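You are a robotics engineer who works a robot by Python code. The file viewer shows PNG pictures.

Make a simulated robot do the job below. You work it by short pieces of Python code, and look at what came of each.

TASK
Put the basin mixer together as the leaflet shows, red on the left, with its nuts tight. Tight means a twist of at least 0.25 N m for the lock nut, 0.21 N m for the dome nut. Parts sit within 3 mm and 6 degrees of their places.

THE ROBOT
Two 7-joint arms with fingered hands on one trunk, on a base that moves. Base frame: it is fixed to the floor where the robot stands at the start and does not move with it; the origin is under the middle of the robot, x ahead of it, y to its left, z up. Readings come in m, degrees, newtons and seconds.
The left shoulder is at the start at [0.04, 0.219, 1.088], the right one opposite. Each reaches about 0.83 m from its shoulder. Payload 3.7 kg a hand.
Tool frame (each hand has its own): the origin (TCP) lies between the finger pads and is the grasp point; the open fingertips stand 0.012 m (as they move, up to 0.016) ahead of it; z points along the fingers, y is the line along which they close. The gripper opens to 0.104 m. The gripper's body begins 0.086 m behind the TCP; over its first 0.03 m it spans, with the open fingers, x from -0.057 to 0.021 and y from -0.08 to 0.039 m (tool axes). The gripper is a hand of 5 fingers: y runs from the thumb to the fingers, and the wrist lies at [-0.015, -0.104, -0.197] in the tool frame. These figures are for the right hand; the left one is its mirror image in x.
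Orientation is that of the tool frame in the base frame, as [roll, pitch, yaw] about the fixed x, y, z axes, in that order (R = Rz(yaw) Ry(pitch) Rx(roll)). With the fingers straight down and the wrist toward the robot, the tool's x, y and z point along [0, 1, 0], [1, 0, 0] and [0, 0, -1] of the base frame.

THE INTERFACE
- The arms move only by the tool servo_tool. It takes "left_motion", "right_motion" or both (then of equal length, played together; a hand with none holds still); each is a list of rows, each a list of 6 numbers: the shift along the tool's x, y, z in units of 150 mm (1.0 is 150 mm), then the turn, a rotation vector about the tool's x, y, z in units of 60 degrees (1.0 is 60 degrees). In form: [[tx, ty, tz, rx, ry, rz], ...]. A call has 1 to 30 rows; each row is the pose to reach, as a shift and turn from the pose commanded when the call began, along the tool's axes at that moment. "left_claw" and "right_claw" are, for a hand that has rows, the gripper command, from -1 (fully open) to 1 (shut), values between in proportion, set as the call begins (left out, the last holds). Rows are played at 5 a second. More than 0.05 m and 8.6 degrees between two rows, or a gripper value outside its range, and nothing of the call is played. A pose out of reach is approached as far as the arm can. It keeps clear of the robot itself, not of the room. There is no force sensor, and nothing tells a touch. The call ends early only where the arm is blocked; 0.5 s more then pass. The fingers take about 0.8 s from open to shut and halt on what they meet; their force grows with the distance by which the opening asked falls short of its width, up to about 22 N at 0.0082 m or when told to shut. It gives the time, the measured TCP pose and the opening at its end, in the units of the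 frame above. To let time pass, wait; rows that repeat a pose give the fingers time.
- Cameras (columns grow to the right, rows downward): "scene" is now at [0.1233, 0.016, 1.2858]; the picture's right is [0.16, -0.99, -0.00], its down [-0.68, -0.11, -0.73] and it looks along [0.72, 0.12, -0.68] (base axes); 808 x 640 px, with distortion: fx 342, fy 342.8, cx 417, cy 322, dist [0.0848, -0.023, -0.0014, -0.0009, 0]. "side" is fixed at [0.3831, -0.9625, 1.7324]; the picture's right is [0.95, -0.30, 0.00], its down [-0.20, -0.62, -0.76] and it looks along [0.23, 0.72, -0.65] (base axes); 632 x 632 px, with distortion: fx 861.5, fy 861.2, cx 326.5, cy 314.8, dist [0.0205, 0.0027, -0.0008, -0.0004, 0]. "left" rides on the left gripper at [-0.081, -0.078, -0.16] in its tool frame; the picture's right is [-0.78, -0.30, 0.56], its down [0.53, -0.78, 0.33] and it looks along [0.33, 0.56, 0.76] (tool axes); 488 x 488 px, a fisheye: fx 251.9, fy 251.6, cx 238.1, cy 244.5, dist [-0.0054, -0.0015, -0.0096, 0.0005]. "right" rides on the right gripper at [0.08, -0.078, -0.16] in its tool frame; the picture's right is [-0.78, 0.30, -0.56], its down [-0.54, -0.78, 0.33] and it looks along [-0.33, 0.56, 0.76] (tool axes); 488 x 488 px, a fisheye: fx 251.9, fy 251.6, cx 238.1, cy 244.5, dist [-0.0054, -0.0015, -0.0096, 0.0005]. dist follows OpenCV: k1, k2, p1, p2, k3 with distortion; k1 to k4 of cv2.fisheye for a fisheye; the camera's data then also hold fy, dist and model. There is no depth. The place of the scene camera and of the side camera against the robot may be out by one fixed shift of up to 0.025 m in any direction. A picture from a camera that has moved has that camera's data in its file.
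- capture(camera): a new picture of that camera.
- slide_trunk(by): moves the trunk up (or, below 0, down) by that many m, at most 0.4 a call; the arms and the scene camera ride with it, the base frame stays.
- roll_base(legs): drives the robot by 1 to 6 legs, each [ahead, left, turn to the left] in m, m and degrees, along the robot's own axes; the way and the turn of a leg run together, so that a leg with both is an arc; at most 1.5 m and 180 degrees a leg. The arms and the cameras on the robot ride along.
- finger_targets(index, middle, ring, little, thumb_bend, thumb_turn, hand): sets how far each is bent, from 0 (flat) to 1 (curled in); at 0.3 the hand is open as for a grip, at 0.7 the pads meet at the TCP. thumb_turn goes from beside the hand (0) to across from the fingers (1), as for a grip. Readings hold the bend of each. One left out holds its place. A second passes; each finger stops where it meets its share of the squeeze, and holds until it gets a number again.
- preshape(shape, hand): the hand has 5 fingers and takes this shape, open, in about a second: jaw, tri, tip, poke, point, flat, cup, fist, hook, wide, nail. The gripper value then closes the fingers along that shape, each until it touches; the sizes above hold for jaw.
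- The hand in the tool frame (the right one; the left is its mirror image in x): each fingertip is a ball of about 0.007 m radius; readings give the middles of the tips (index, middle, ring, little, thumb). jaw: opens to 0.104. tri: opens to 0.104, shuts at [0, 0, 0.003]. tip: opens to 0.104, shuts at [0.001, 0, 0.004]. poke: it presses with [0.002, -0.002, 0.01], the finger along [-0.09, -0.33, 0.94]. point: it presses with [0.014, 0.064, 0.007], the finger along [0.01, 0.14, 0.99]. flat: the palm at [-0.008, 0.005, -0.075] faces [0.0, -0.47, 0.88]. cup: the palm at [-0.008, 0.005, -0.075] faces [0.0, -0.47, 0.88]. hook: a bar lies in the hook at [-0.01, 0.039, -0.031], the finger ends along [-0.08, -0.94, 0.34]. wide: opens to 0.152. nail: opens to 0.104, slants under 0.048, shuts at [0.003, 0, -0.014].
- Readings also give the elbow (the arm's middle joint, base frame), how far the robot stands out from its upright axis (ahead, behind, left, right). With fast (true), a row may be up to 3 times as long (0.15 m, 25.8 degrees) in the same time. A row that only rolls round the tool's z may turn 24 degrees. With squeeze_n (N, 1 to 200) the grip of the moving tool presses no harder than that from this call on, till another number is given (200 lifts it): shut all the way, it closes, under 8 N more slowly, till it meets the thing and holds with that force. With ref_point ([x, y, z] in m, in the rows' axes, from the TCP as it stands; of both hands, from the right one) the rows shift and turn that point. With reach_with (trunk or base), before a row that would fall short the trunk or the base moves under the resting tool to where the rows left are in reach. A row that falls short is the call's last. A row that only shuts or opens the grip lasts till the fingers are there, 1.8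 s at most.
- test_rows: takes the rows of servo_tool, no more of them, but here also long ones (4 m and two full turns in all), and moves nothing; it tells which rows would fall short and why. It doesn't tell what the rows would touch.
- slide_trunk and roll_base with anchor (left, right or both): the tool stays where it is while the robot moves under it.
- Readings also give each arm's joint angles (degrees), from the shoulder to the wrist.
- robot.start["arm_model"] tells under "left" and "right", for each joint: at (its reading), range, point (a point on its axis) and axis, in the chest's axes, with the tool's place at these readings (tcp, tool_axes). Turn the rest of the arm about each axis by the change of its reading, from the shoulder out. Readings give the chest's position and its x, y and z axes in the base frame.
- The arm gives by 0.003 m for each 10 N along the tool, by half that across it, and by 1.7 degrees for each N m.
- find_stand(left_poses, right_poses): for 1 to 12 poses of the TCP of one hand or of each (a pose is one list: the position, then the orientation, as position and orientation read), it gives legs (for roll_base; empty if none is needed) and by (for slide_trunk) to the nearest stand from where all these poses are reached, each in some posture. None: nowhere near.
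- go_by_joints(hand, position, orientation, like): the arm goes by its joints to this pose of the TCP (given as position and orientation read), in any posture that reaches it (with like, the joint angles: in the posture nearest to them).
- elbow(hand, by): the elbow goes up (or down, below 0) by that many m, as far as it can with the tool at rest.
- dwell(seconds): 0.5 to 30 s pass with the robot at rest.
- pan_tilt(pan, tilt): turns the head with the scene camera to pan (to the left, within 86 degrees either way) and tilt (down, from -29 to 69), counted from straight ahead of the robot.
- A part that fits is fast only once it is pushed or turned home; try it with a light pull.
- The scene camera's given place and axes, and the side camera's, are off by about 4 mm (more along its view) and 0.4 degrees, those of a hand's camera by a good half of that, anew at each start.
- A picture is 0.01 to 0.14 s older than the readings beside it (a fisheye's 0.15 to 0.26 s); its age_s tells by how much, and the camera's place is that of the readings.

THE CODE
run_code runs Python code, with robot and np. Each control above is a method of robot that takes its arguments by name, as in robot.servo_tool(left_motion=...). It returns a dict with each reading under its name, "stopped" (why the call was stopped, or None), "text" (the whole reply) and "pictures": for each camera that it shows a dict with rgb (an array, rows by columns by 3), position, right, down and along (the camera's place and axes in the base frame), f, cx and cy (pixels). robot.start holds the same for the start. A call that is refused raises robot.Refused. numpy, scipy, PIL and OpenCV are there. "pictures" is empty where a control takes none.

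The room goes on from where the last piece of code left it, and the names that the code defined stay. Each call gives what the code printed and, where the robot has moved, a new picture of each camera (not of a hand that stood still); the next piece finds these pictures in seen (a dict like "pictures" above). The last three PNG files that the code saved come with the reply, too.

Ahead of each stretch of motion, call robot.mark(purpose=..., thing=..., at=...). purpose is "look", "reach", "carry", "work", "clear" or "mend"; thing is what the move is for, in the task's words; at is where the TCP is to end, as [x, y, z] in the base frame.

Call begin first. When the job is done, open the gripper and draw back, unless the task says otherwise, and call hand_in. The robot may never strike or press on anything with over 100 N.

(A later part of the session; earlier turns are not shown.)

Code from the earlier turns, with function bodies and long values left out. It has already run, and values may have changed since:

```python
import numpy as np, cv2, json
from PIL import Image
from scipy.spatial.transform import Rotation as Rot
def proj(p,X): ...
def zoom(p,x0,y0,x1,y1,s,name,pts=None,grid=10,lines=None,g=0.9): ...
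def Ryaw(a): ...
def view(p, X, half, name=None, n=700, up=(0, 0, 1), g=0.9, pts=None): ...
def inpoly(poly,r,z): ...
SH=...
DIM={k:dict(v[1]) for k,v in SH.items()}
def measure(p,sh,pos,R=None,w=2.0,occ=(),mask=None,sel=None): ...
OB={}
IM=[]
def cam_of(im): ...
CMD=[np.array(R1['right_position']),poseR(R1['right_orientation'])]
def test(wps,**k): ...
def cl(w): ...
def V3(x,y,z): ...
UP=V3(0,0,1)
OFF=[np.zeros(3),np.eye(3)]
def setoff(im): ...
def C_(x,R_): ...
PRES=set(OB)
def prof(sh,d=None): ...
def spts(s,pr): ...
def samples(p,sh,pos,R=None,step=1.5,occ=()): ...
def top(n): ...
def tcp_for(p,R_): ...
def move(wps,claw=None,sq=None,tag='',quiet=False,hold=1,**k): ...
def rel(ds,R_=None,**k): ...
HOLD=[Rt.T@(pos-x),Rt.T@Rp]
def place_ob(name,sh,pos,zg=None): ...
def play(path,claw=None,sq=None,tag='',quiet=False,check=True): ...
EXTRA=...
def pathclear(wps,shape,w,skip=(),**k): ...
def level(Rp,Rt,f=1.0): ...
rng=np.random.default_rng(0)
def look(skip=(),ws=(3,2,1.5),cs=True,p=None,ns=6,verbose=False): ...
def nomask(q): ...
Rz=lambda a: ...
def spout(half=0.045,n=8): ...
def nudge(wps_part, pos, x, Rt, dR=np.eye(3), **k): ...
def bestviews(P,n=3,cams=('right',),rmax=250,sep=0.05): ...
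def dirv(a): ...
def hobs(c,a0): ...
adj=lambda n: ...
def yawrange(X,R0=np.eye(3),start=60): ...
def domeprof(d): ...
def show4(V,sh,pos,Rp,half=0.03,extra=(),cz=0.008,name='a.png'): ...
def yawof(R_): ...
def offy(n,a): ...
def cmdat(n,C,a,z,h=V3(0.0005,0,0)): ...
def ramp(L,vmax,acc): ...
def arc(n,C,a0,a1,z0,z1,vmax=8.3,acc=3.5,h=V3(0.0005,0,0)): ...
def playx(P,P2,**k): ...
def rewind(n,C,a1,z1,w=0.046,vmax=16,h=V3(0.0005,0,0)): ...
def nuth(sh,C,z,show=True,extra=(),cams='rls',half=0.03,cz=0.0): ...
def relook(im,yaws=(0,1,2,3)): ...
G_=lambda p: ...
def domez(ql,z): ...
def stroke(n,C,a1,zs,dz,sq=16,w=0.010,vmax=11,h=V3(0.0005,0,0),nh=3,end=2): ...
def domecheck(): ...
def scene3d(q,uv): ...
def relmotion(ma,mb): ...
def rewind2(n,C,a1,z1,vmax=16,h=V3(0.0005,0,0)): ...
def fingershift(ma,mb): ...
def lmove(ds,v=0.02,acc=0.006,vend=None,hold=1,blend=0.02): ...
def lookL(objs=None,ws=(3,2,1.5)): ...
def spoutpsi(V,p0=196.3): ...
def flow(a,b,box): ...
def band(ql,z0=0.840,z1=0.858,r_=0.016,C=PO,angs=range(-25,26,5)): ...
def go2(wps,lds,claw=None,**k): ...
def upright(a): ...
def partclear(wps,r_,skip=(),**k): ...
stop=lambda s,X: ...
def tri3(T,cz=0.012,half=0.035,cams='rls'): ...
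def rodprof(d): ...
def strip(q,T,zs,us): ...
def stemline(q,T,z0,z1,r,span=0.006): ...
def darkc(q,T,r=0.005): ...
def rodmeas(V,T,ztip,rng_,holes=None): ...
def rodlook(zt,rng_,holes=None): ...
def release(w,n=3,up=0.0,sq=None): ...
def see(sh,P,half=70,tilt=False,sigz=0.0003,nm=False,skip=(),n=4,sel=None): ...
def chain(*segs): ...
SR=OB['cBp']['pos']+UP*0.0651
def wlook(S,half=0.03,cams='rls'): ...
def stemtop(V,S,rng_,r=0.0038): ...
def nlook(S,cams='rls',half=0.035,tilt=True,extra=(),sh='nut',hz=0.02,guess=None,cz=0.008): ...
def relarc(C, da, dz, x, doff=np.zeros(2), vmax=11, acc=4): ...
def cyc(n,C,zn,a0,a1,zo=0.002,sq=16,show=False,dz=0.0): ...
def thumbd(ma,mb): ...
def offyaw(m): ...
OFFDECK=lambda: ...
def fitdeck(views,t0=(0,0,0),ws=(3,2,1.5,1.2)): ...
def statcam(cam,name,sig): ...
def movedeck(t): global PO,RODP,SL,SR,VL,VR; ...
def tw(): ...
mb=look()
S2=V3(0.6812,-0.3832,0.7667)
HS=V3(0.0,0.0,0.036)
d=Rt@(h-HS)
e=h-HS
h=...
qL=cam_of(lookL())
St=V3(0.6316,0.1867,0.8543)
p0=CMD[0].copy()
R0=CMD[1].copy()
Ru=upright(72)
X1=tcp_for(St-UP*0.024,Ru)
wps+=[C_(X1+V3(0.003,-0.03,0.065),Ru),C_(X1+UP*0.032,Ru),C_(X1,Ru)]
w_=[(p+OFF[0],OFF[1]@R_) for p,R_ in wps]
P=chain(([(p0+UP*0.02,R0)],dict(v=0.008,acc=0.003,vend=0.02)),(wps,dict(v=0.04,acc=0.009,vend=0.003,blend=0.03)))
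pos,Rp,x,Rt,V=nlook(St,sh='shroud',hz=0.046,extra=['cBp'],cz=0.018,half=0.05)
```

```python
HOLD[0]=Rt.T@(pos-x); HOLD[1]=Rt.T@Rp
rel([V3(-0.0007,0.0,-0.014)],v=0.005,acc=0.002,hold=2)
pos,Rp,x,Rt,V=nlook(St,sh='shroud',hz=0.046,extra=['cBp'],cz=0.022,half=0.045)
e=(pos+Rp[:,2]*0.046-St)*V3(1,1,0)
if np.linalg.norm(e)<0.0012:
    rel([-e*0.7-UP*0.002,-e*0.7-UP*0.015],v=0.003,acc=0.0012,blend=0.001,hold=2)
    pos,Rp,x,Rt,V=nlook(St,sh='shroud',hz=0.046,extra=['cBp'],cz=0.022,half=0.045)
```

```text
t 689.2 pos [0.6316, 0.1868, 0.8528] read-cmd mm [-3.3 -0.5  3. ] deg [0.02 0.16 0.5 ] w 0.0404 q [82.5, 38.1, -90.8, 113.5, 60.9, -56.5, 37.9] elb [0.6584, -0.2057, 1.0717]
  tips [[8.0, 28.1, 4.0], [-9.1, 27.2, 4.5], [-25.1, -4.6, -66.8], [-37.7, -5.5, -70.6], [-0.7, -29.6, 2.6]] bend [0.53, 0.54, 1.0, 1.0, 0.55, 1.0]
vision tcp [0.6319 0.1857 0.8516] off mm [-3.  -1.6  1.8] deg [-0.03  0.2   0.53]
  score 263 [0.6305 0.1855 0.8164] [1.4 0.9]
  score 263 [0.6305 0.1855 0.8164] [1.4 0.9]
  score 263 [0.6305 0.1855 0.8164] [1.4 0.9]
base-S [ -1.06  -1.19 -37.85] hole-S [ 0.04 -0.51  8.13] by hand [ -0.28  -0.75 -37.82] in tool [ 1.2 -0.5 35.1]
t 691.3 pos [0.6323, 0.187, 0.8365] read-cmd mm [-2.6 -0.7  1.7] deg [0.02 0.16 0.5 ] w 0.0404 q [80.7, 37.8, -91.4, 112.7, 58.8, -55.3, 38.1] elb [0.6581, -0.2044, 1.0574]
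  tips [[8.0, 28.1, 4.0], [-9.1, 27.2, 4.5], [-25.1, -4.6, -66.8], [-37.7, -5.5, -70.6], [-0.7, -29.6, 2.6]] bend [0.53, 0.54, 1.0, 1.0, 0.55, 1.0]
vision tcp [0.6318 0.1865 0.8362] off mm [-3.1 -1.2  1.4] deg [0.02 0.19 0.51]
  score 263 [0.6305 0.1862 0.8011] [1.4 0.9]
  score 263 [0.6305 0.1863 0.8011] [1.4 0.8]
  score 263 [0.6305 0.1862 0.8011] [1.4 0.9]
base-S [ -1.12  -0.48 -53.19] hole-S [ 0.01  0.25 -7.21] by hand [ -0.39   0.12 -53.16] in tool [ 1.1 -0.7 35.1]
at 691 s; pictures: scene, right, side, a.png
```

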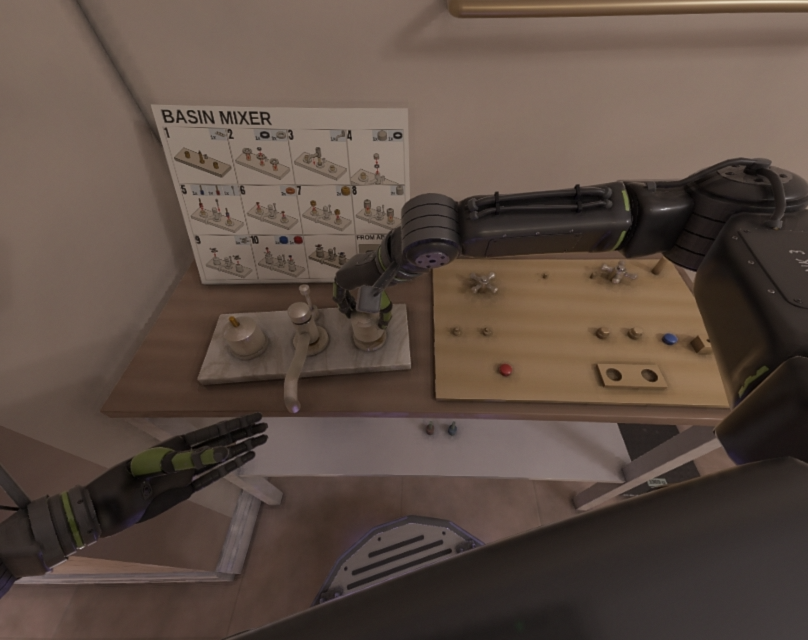

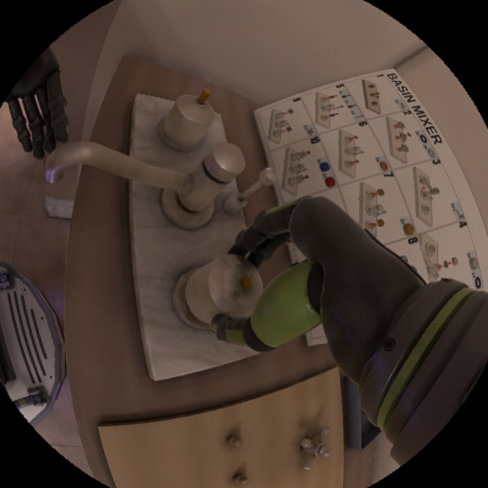

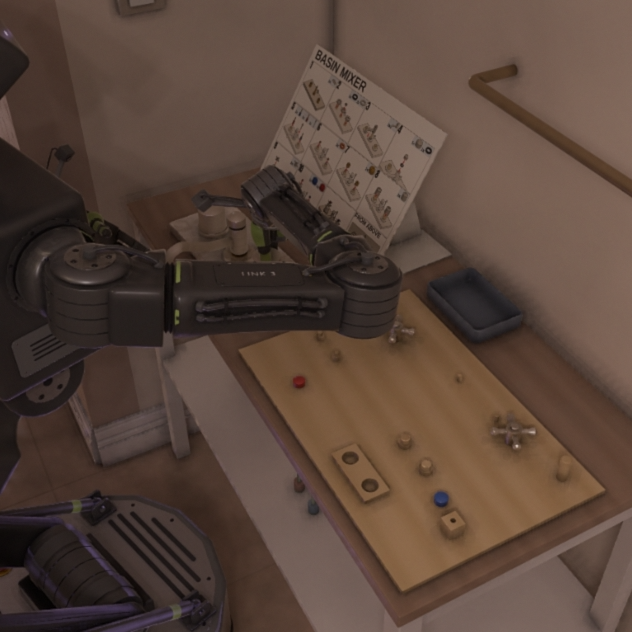

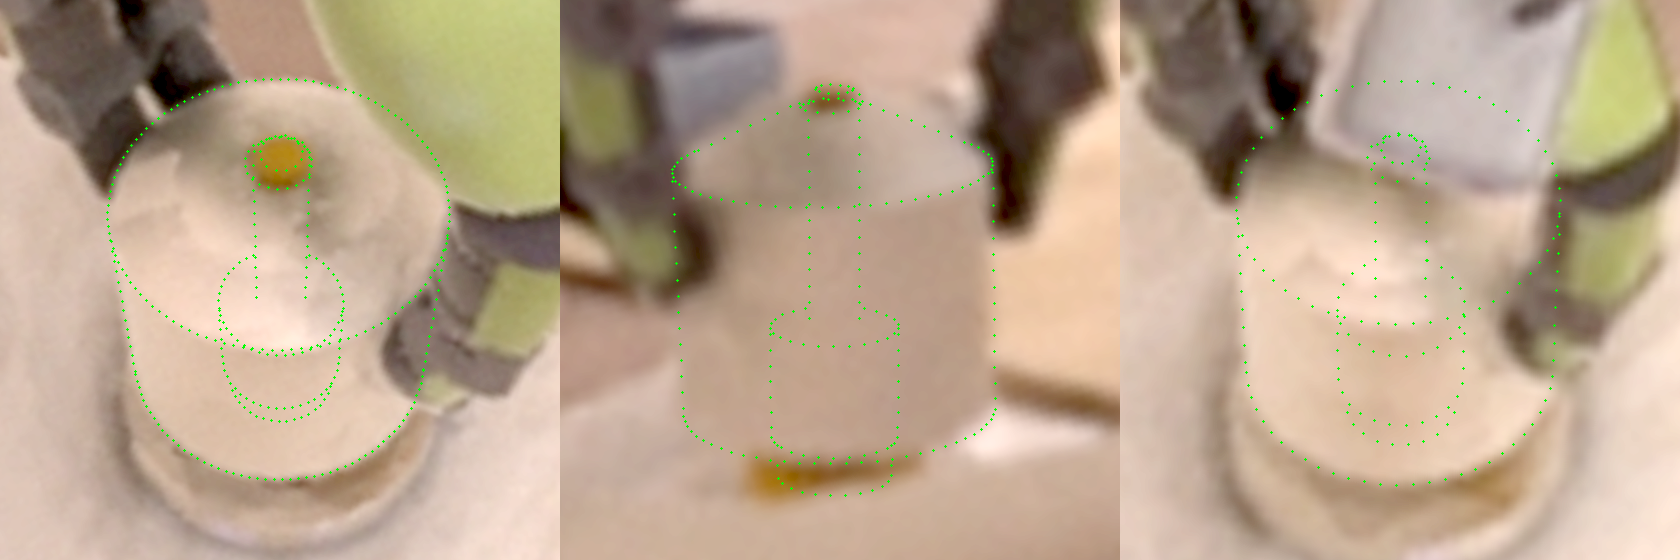

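```python
HOLD[0]=Rt.T@(pos-x); HOLD[1]=Rt.T@Rp
nudge([V3(0.6314,0.1865,0.7852)],pos,x,Rt,dR=level(Rp,np.eye(3),0.8),v=0.005,acc=0.002,hold=2)
pos,Rp,x,Rt,V=nlook(top('fR'),sh='shroud',hz=0.046,extra=['fR'],cz=0.027,half=0.048)
H1=V3(0.798,0.0012,0.79); H2=V3(0.8813,-0.2562,0.79)
o=Image.new('RGB',(1800,1200))
for j,P in enumerate((H1,H2)):
    ids=bestviews(P,n=40,sep=0.05); L=[]
    for i in ids:
        q=cam_of(IM[i]); a=P-q['position']; L.append((i,round(float(np.linalg.norm(a)),3),round(np.degrees(np.arcsin(-a[2]/np.linalg.norm(a)))),round(np.degrees(np.arctan2(a[1],a[0])))))
    print(L)
    for i,k in enumerate(ids[:3]): o.paste(view(cam_of(IM[k]),P,0.042,None,600,g=0.7,pts=np.array([V3(P[0],P[1],z) for z in np.arange(0.7669,0.81,0.005)])),(600*i,600*j))
o.save('b.png')
```

```text
t 693.3 pos [0.6322, 0.1861, 0.8224] read-cmd mm [-3.  -1.4  3.5] deg [-0.2  -0.05  0.41] w 0.0416 q [78.5, 38.0, -92.2, 113.0, 54.3, -54.1, 39.3] elb [0.656, -0.2113, 1.049]
  tips [[10.4, 27.3, 3.6], [-9.1, 27.2, 4.5], [-25.1, -4.6, -66.8], [-37.7, -5.5, -70.6], [-0.9, -30.1, 2.9]] bend [0.54, 0.54, 1.0, 1.0, 0.55, 1.0]
vision tcp [0.6318 0.1858 0.8211] off mm [-3.3 -1.7  2.2] deg [-0.16  0.12  0.52]
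  score 233 [0.6309 0.1862 0.7862] [ 1.1 -0.9]
  score 233 [0.631  0.1863 0.7862] [ 1.1 -0.9]
  score 233 [0.6309 0.1862 0.7862] [ 1.1 -0.8]
base-S [-0.51 -0.26 -0.01] hole-S [ 0.37 -0.95 45.97] by hand [-0.22 -0.67 -0.26] in tool [ 1.5 -0.3 34.9]
[(467, 0.202, 59, 59), (123, 0.246, 32, 42), (161, 0.272, 44, 15), (174, 0.283, 44, 39), (76, 0.342, 28, -26), (100, 0.369, 24, 71), (491, 0.371, 37, -26), (260, 0.41, 28, 73), (7, 0.439, 74, -18), (129, 0.449, 26, -41), (308, 0.459, 28, 64), (142, 0.494, 36, -40), (485, 0.522, 19, 65), (3, 0.59, 46, 28)]
[(138, 0.213, 55, 45), (468, 0.277, 39, -50), (255, 0.304, 46, 24), (175, 0.314, 30, -28), (356, 0.325, 33, 15), (308, 0.353, 37, 23), (162, 0.368, 22, -36), (161, 0.39, 29, -37), (286, 0.433, 26, -44), (7, 0.551, 50, -56), (3, 0.616, 43, -8)]
at 693 s; pictures: scene, right, side, a.png, b.png
```

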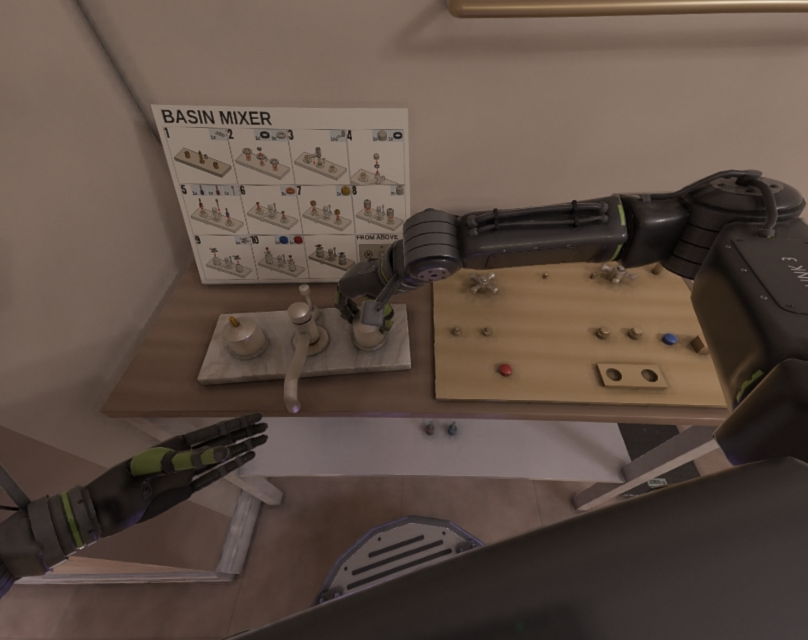

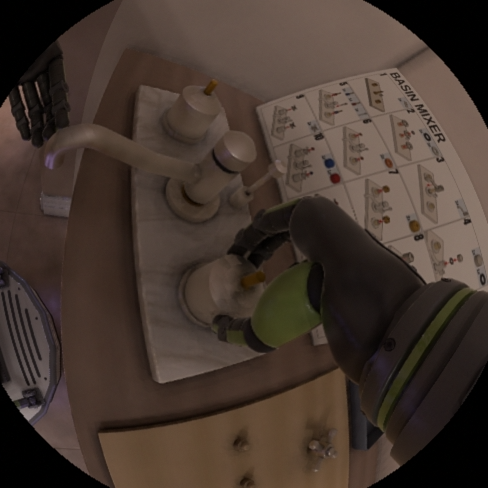

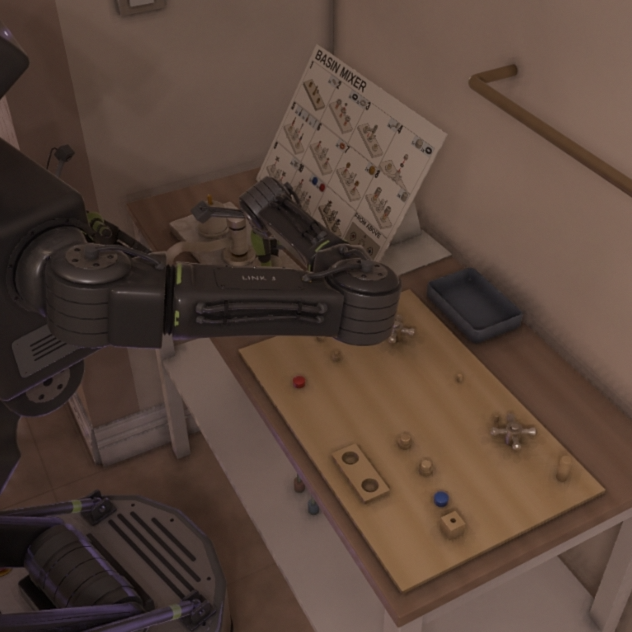

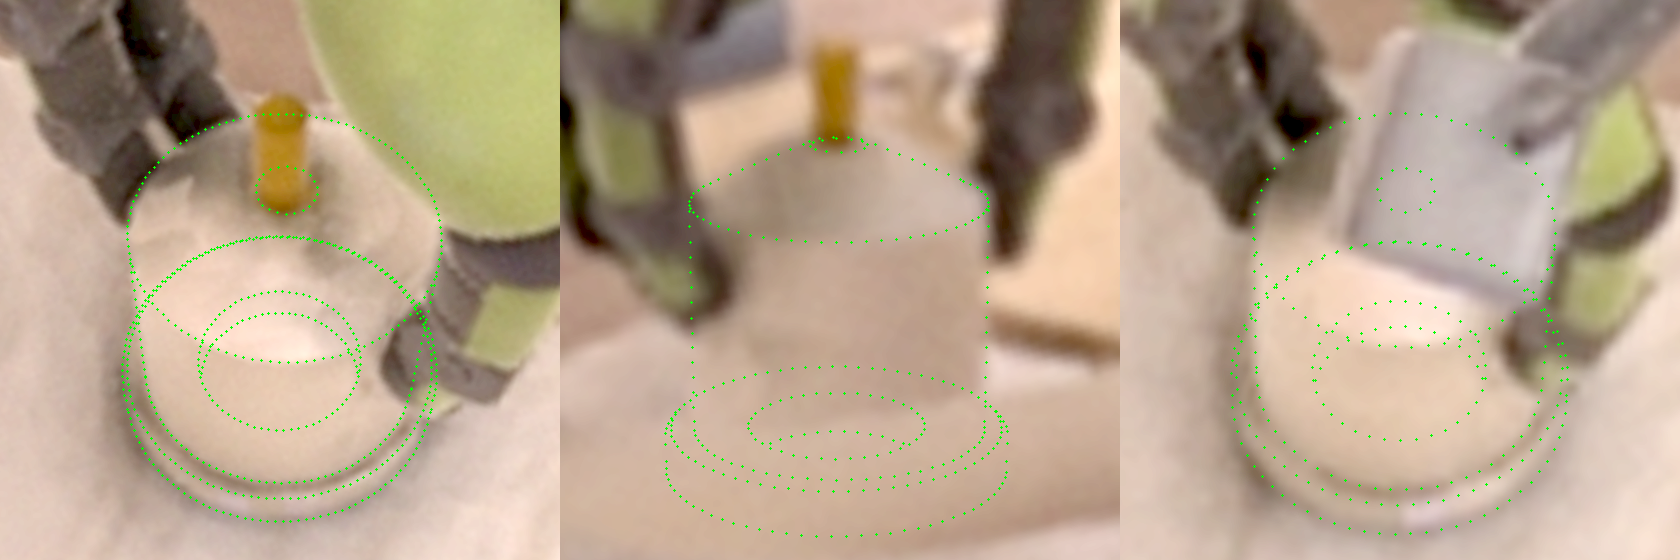

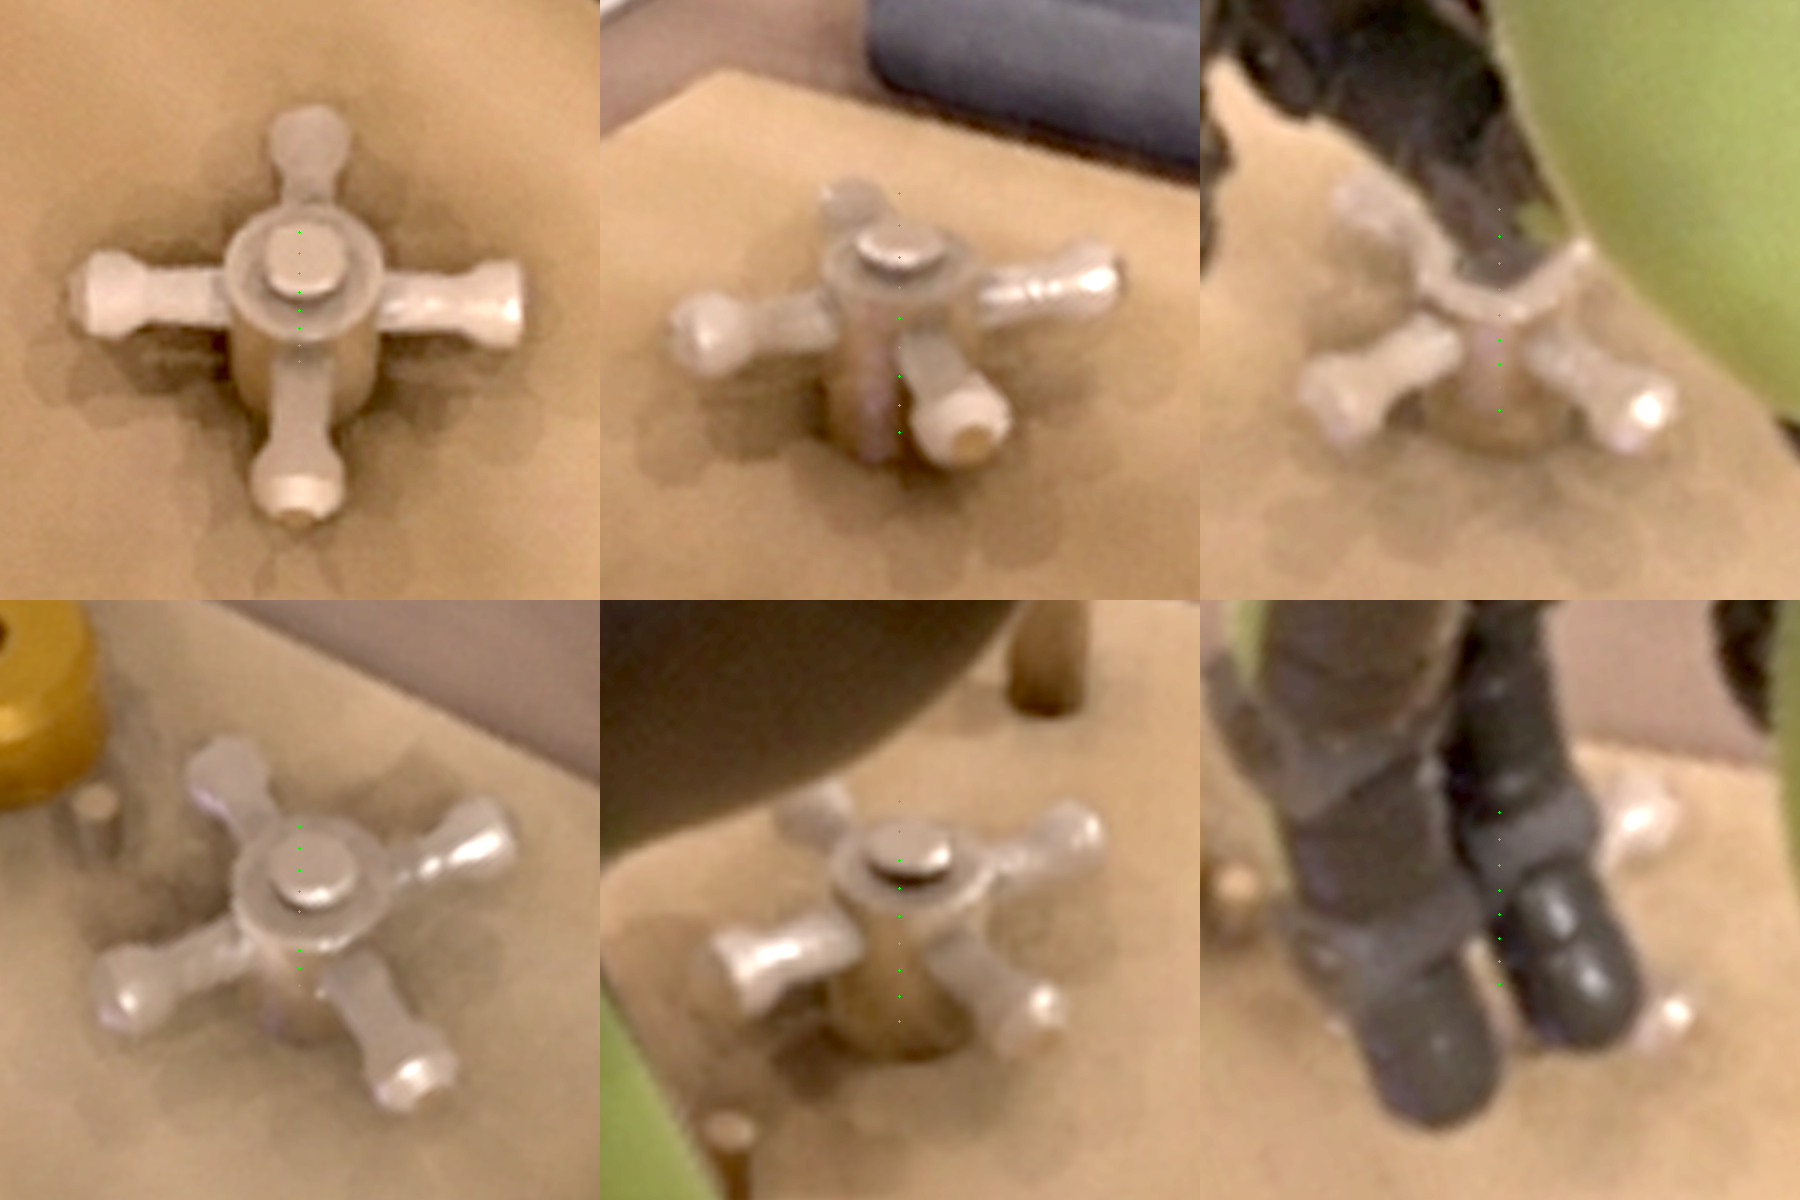

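```python
place_ob('shR','shroud',[0.6313,0.1864,0.7862]); PRES.discard('nR'); ONDECK=[n for n in OB if n in PRES and OB[n]['pos'][1]>0.1]
SH['hhub']=(lambda d:[(0,0,0),(d['r'],0,1),(d['r'],d['h'],1),(d['rn'],d['h'],1),(d['rn'],d['H'],1),(0,d['H'],0)],None); DIM['hhub']=dict(r=10.7,h=27,rn=5.6,H=31)
SH['harm']=(lambda d:[(0,10.5,0),(d['r'],10.5,0),(d['r'],d['a'],0),(d['R'],d['b'],0),(d['R'],d['c'],0),(d['re'],d['L'],1),(0,d['L'],0)],None); DIM['harm']=dict(r=4.0,R=6.0,a=21.5,b=24.5,c=29,L=32,re=3.0)
HZ=[0.020]
def hcomps(pos,R_):
    L=[('hhub',pos,R_)]
    for k in range(4):
        e=dirv(90*k); Rl=np.c_[UP,np.cross(e,UP),e]; L.append(('harm',pos+R_@(UP*HZ[0]),R_@Rl))
    return L
def hsel(q,L,i):
    def f(s,X):
        sh,p,R_=L[i]; Xw=X@R_.T+p; v=q['position']-Xw; v/=np.linalg.norm(v,axis=1)[:,None]
        Y=Xw[:,None]+v[:,None]*np.arange(-0.0005,0.07,0.0008)[None,:,None]; hid=np.zeros(len(X),bool)
        for j,(sh2,p2,R2) in enumerate(L):
            if j==i: continue
            Z=(Y-p2)@R2; hid|=inpoly(prof(sh2)[:,:2],np.hypot(Z[...,0],Z[...,1])+2e-5,Z[...,2]).any(1)
        return ~hid
    return f
def hmeas(views,pos,R_,w):
    L=hcomps(pos,R_); out=[]
    for q in views:
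        for i,(sh,p,Rc) in enumerate(L):
            try: m=measure(q,sh,p,Rc,w=w,sel=hsel(q,L,i))
            except Exception as e: m=None
            if m is not None: m.update(sh=sh,Rc=Rc); out.append(m)
    return out
def hfit(views,pos,R_,ws=(3,2,1.5,1.2),sig=(0.003,0.003,0.001,3,3,10),dims=False,z0=None):
    pos=pos.copy(); R_=R_.copy(); p0=pos.copy(); R0=R_.copy()
    if z0 is not None: p0[2]=z0
    keys=[(sh,k) for sh in('hhub','harm') for k in DIM[sh]] if dims else []
    for w in ws:
        M=hmeas(views,pos,R_,w); Js=[]
        for m in M:
            J=np.c_[m['G'],np.cross(m['X']-pos,m['G'])]
            if dims:
                X0=spts(m['s'],prof(m['sh']))[0]; cols=[]
                for sh,k in keys:
                    if sh!=m['sh']: cols.append(np.zeros(len(J))); continue
                    d=dict(DIM[sh]); d[k]+=0.01; cols.append((((spts(m['s'],prof(sh,d))[0]-X0)@m['Rc'].T)*m['G']).sum(1)/0.01)
                cols.append(m['G']@R_[:,2]*1e-3*(m['sh']=='harm')); J=np.c_[J,np.stack(cols,1)]
            Js.append(J)
        J=np.vstack(Js); off=np.concatenate([m['off'] for m in M]); st=np.concatenate([m['st'] for m in M]); wt=np.clip(st/10,0,1)**2*(st>2.5)/0.35**2/4
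        sg=np.r_[sig[:3],np.radians(sig[3:]),[1.0]*(J.shape[1]-6)]; cur=np.zeros(J.shape[1]); cur[:3]=pos-p0; cur[3:6]=Rot.from_matrix(R_@R0.T).as_rotvec(); x_=np.zeros(J.shape[1])
        for it in range(6):
            e=off-J@x_; ww=wt/(1+(e/max(0.35,w*0.6/(it+1)))**2); x_=np.linalg.solve(np.diag(1/sg**2)+J.T@(J*ww[:,None]),J.T@(ww*off)-cur/sg**2)
        pos+=x_[:3]; R_=Rot.from_rotvec(x_[3:6]).as_matrix()@R_
        if dims:
            for (sh,k),v in zip(keys,x_[6:]): DIM[sh][k]+=v
            HZ[0]+=x_[-1]*1e-3
    s=(np.clip(st/8,0,1)**2*(st>2)*np.exp(-(off-J@x_)**2/0.5)).sum()
    return pos,R_,s
def hms(views,pos,R_,n=5,sp=0.001,st=1.5,sy=3,**k):
    res=[]
    for i in range(n):
        f=float(i>0); p=pos+f*sp*rng.normal(size=3)*V3(1,1,.5); Rr=Rot.from_rotvec(f*np.radians(rng.normal(size=3)*V3(st,st,sy))).as_matrix()@R_
        res.append(hfit(views,p,Rr,z0=pos[2],**k))
    res.sort(key=lambda t:-t[2])
    for p,Rr,s in res[:3]: print('  score %.0f'%s,p,'tilt',np.degrees(Rr[:2,2]).round(1),'arms at %.1f'%hang(Rr))
    return res[0][:2]
hang=lambda R_:np.degrees(np.arctan2(R_[1,0],R_[0,0]))%90
def hpts(q,pos,R_,step=1.5):
    L=hcomps(pos,R_); P=[]
    for i,(sh,p,Rc) in enumerate(L):
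        s=samples(q,sh,p,Rc,step=step); X=spts(s,prof(sh))[0]; P.append(X[hsel(q,L,i)(s,X)]@Rc.T+p)
    return np.vstack(P)
V1=[cam_of(IM[k]) for k in(467,123,174,76)]; V2=[cam_of(IM[k]) for k in(138,468,175)]
sg=(0.003,0.003,0.0001,0.05,0.05,10)
HP1,HR1=hms(V1,V3(0.798,0.001,0.7669),Rz(57),sig=sg,st=0); HP2,HR2=hms(V2,V3(0.882,-0.257,0.7669),Rz(67),sig=sg,st=0)
for it in range(2):
    HP1,HR1,s=hfit(V1,HP1,HR1,sig=sg,dims=True,ws=(2,1.5,1.2),z0=0.7669); print(s,{k:{a:round(float(b),1) for a,b in DIM[k].items()} for k in('hhub','harm')},HZ)
HP2,HR2=hms(V2,HP2,HR2,sig=sg,st=0); print(HP1,hang(HR1))
o=Image.new('RGB',(1800,1200))
for j,(P,R_,vs) in enumerate(((HP1,HR1,V1),(HP2,HR2,V2))):
    for i,q in enumerate(vs[:3]): o.paste(view(q,P+UP*0.018,0.042,None,600,g=0.7,pts=hpts(q,P,R_)),(600*i,600*j))
o.save('a.png')
```

```text
score 516 [0.7996 0.0026 0.767 ] tilt [-0. -0.] arms at 56.9
  score 516 [0.7996 0.0026 0.767 ] tilt [-0. -0.] arms at 56.9
  score 516 [0.7996 0.0026 0.767 ] tilt [-0. -0.] arms at 56.9
  score 318 [ 0.8822 -0.2577  0.767 ] tilt [ 0. -0.] arms at 71.6
  score 318 [ 0.8822 -0.2577  0.767 ] tilt [ 0. -0.] arms at 71.5
  score 318 [ 0.8822 -0.2577  0.767 ] tilt [ 0. -0.] arms at 71.5
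651.8203101352345 {'hhub': {'r': 11.0, 'h': 28.2, 'rn': 5.8, 'H': 31.3}, 'harm': {'r': 3.9, 'R': 5.8, 'a': 22.4, 'b': 26.0, 'c': 29.9, 'L': 33.1, 're': 2.7}} [np.float64(0.02059956964883531)]
651.4654239913514 {'hhub': {'r': 11.0, 'h': 28.2, 'rn': 5.8, 'H': 31.3}, 'harm': {'r': 3.9, 'R': 5.8, 'a': 22.4, 'b': 26.1, 'c': 29.8, 'L': 33.2, 're': 2.8}} [np.float64(0.02059628701064896)]
  score 400 [ 0.8821 -0.2578  0.767 ] tilt [ 0. -0.] arms at 71.7
  score 400 [ 0.8821 -0.2578  0.767 ] tilt [ 0. -0.] arms at 71.7
  score 400 [ 0.8822 -0.2578  0.767 ] tilt [ 0. -0.] arms at 71.7
[0.7995 0.0023 0.7669] 56.848051531021575
at 693 s; pictures: a.png
```

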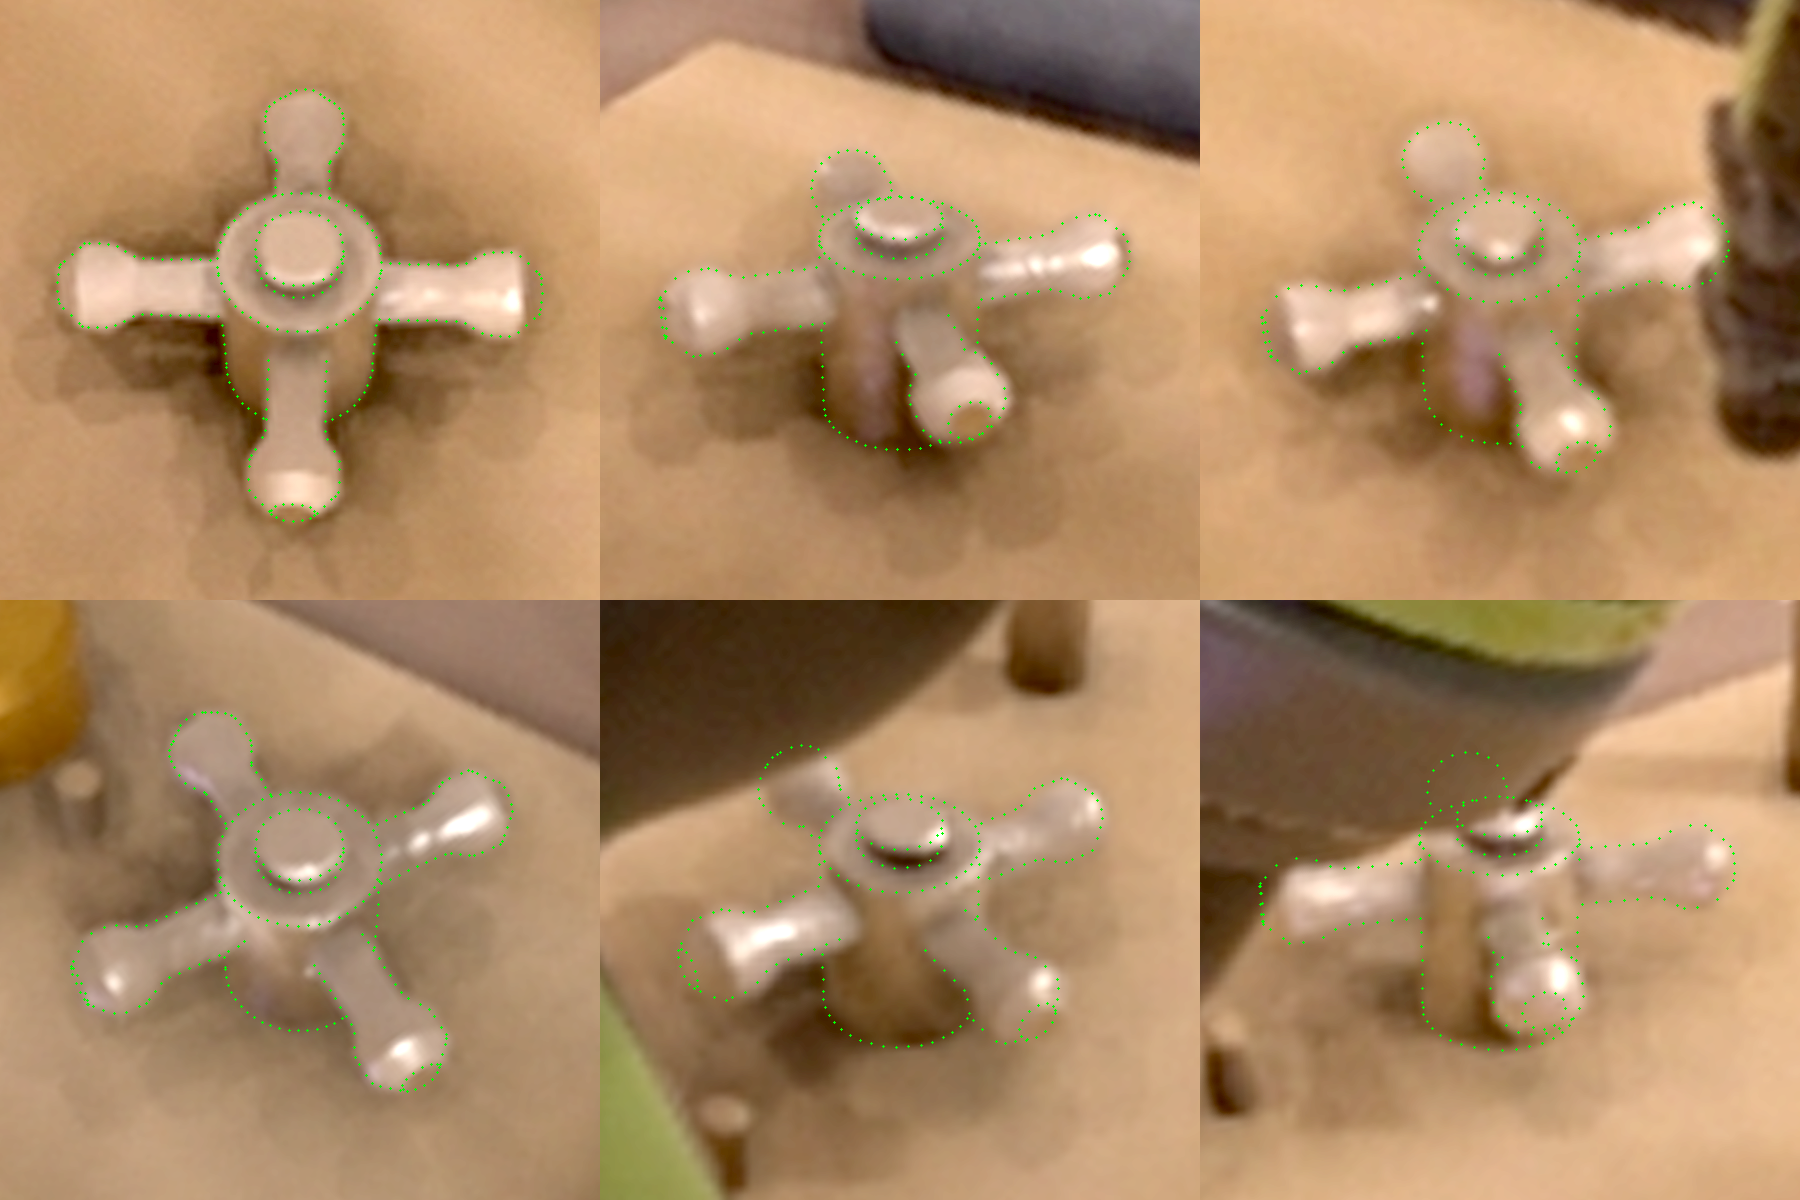

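```python
EXTRA['h1']=hobs(HP1,hang(HR1)); EXTRA['h2']=hobs(HP2,hang(HR2))
HH=V3(0.0,-0.0037,0.0248)
def hsee(P,R_,tilt=False,sigz=0.0003,half=85,nm=False,views=None):
    m=look(); x,Rt=setoff(m); q=cam_of(m); t=3 if tilt else 0.05
    pos,Rp=hms([nomask(q) if nm else q],P,R_,n=4,st=1.0 if tilt else 0,sy=2,sig=(0.002,0.002,sigz,t,t,5),ws=(2.5,2,1.5,1.2)); h=Rt.T@(pos-x)
    print('in tool',(h*1e3).round(1),'diag-yaw %.1f'%((hang(Rp)-45-yawof(Rt)+45)%90-45))
    u,v=proj(q,pos+UP*0.018); zoom(q,u-half,v-half,u+half,v+half,400/half,'a.png',lines=[proj(q,hpts(q,pos,Rp,1.5))],grid=0,g=0.7)
    return pos,Rp,x,Rt,h,m
robot.mark(purpose='clear',thing='second shroud',at=(x+UP*0.07).tolist())
Rg=Ryaw(hang(HR1)-45); xs=x.copy(); OFF[0]=V3(-0.0033,-0.0015,0.0015)
wps=[C_(xs+V3(0,0,0.075),Ryaw(68))]
OFF[0]=V3(-0.0022,-0.001,0.0015); OFF[1]=Rz(0.55)
X0=HP1-Rg@HH
wps+=[C_(X0+V3(-0.015,0.015,0.075),Rg),C_(X0+UP*0.022,Rg)]
pathclear([(p+OFF[0],OFF[1]@R_) for p,R_ in wps],'tri',0.063,skip=('cBp','shR','vR'))
test(wps)
release(0.063,n=2,up=0.001)
robot.mark(purpose='reach',thing='first cross handle',at=X0.tolist())
move(wps,hold=2,blend=0.03)
pos,Rp,x,Rt,h,m0=hsee(HP1,HR1)
```

```text
path clearance (15.1, 'h1') at [0.8053 0.004  0.8122] 54 55
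14 rows: every row is in reach
right fingertips at the last pose, as now bent (base frame): [[0.829, 0.019, 0.811], [0.831, 0.001, 0.811], [0.803, -0.021, 0.88], [0.806, -0.033, 0.885], [0.774, -0.003, 0.811]]
t 699.1 pos [0.8029, 0.0055, 0.8143] read-cmd mm [-2.4  1.5  2.1] deg [0.08 0.12 0.6 ] w 0.0628 q [75.4, 57.2, -89.1, 107.4, 42.8, -69.1, 75.9] elb [0.6212, -0.3115, 1.0606]
  tips [[7.3, 39.3, 3.6], [-9.2, 39.1, 4.2], [-24.8, -6.5, -54.9], [-37.2, -7.7, -61.7], [0.2, -38.8, 2.8]] bend [0.45, 0.45, 0.95, 0.96, 0.46, 0.99]
vision tcp [0.8035 0.0049 0.8141] off mm [-1.8  0.8  1.9] deg [0.18 0.02 0.58]
  score 169 [0.7999 0.0024 0.7669] tilt [-0. -0.] arms at 56.8
  score 169 [0.7998 0.0024 0.7669] tilt [-0. -0.] arms at 56.8
  score 169 [0.7998 0.0024 0.7669] tilt [-0. -0.] arms at 56.8
in tool [-1.8 -4.  47.2] diag-yaw -0.1
at 699 s; pictures: scene, right, side, a.png
```

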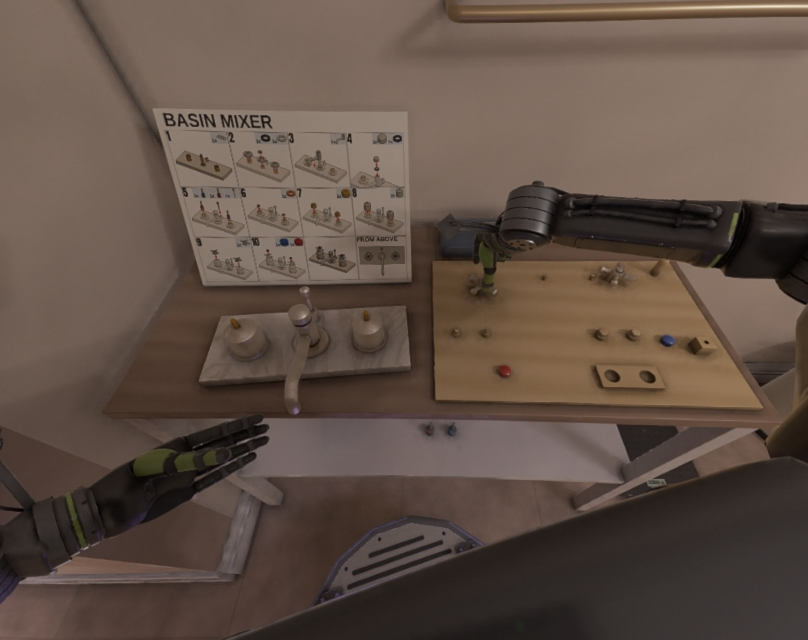

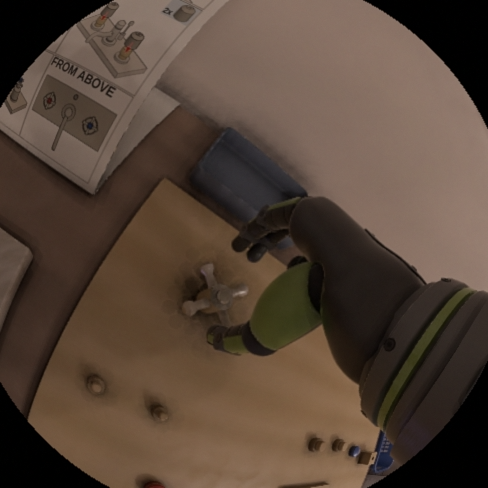

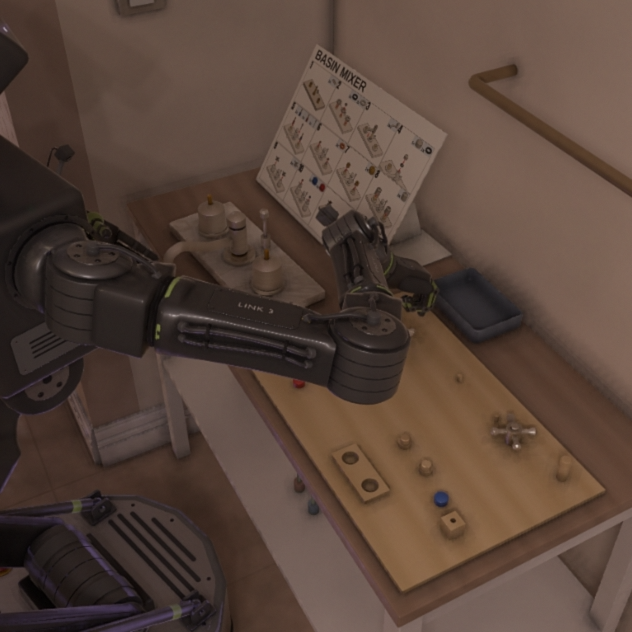

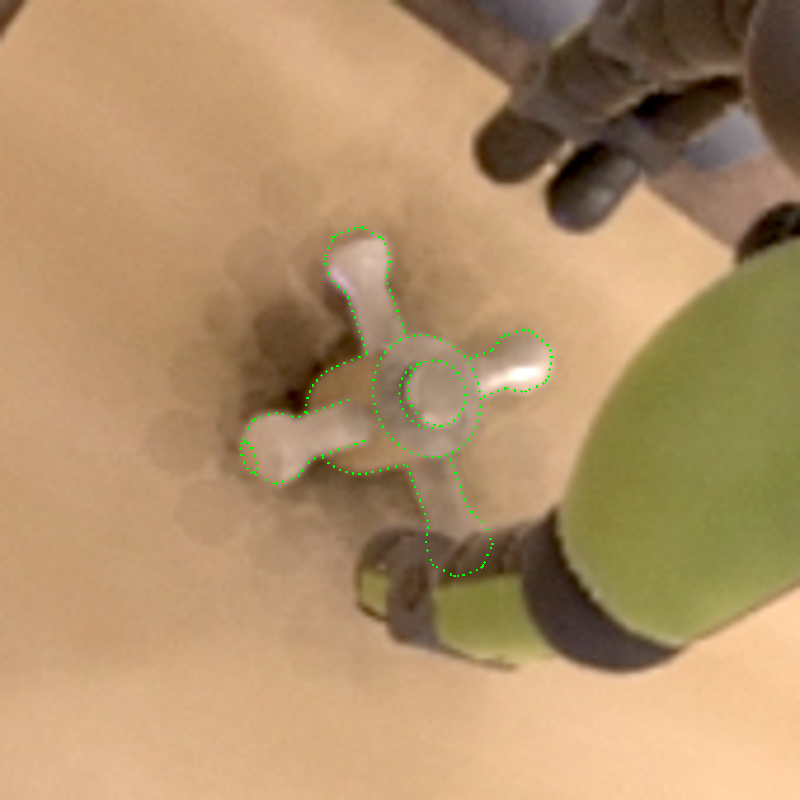

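```python
HH=V3(-0.0003,-0.0035,0.0245)
d=Rt@(h-HH); d[1]-=0.0003; print(d)
rel([d*V3(1,1,0.4),d],v=0.008,acc=0.003,blend=0.004,hold=2,claw=cl(0.046))
pos,Rp,x,Rt,h,m0=hsee(HP1,HR1)
```

```text
[-0.0002 -0.0018 -0.0227]
t 700.8 pos [0.8024, 0.0031, 0.7918] read-cmd mm [-2.7  0.9  2.3] deg [0.08 0.12 0.6 ] w 0.0465 q [72.6, 56.8, -89.7, 106.2, 40.0, -66.8, 77.2] elb [0.622, -0.3083, 1.0526]
  tips [[8.9, 30.3, 3.8], [-8.9, 30.1, 4.2], [-24.8, -6.5, -54.9], [-37.2, -7.7, -61.7], [0.2, -30.7, 3.0]] bend [0.52, 0.52, 0.95, 0.96, 0.52, 1.0]
vision tcp [0.8035 0.0039 0.7903] off mm [-1.6  1.6  0.9] deg [ 0.16 -0.06  0.6 ]
  score 197 [0.7997 0.0025 0.767 ] tilt [-0. -0.] arms at 56.8
  score 197 [0.7997 0.0024 0.7669] tilt [-0. -0.] arms at 56.8
  score 197 [0.7997 0.0024 0.7669] tilt [-0. -0.] arms at 56.8
in tool [-0.7 -4.1 23.4] diag-yaw -0.1
at 701 s; pictures: scene, right, side, a.png
```

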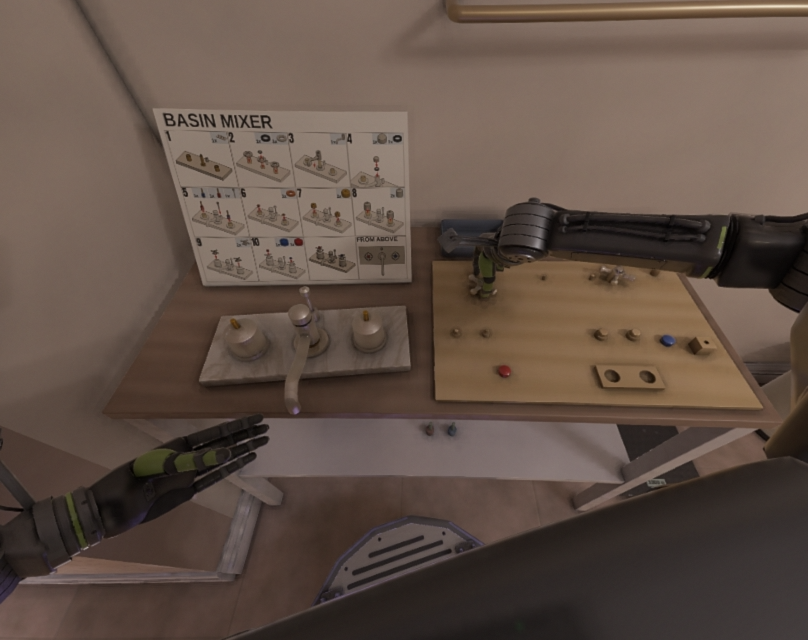

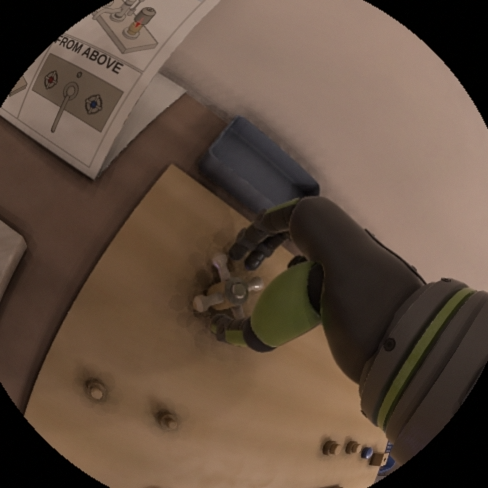

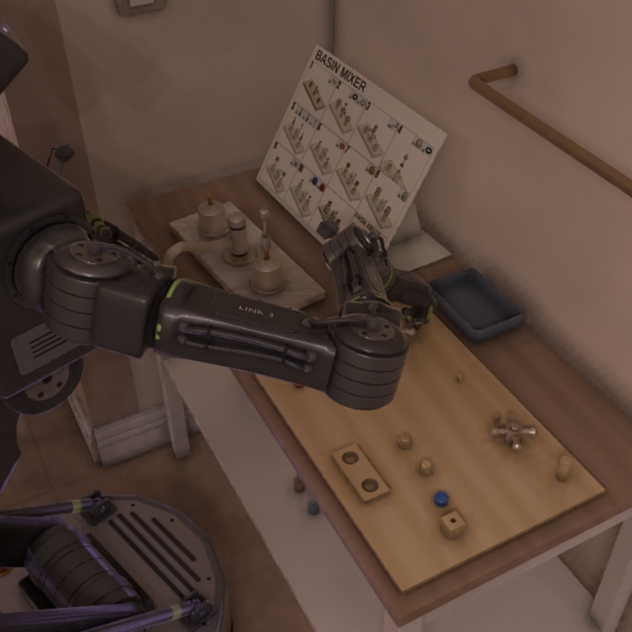

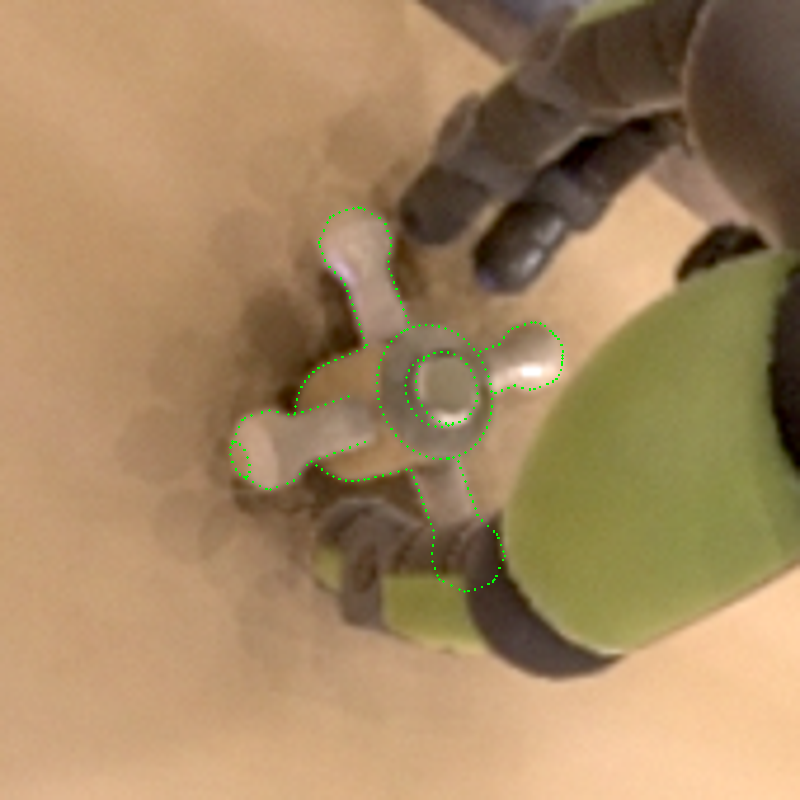

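```python
e=h-HH
play([(CMD[0]+Rt@(e*V3(.7,.7,.7)),CMD[1])]*3,claw=cl(0.016),sq=7)
pos,Rp,x,Rt,h,m0=hsee(HP1,HR1,tilt=True,sigz=0.0007,nm=True,half=70)
```

```text
t 702.4 pos [0.8029, 0.0032, 0.7923] read-cmd mm [-1.8  1.3  2. ] deg [0.08 0.12 0.6 ] w 0.0231 q [72.7, 56.8, -89.7, 106.1, 40.1, -66.8, 77.1] elb [0.622, -0.3083, 1.0526]
  tips [[7.6, 16.9, 4.0], [-7.7, 20.2, 2.6], [-25.3, -7.2, -61.5], [-36.1, -7.3, -68.0], [-0.2, -18.8, 3.3]] bend [0.63, 0.61, 1.0, 1.0, 0.61, 1.0]
vision tcp [0.8037 0.0038 0.7908] off mm [-1.   1.9  0.5] deg [0.18 0.02 0.6 ]
  score 171 [0.8025 0.0022 0.7676] tilt [-1.2  0.4] arms at 55.6
  score 171 [0.8025 0.0022 0.7676] tilt [-1.2  0.4] arms at 55.6
  score 73 [0.801  0.0011 0.7676] tilt [-2.2  0.1] arms at 60.2
in tool [-1.5 -1.5 23.2] diag-yaw -1.3
at 702 s; pictures: scene, right, side, a.png
```

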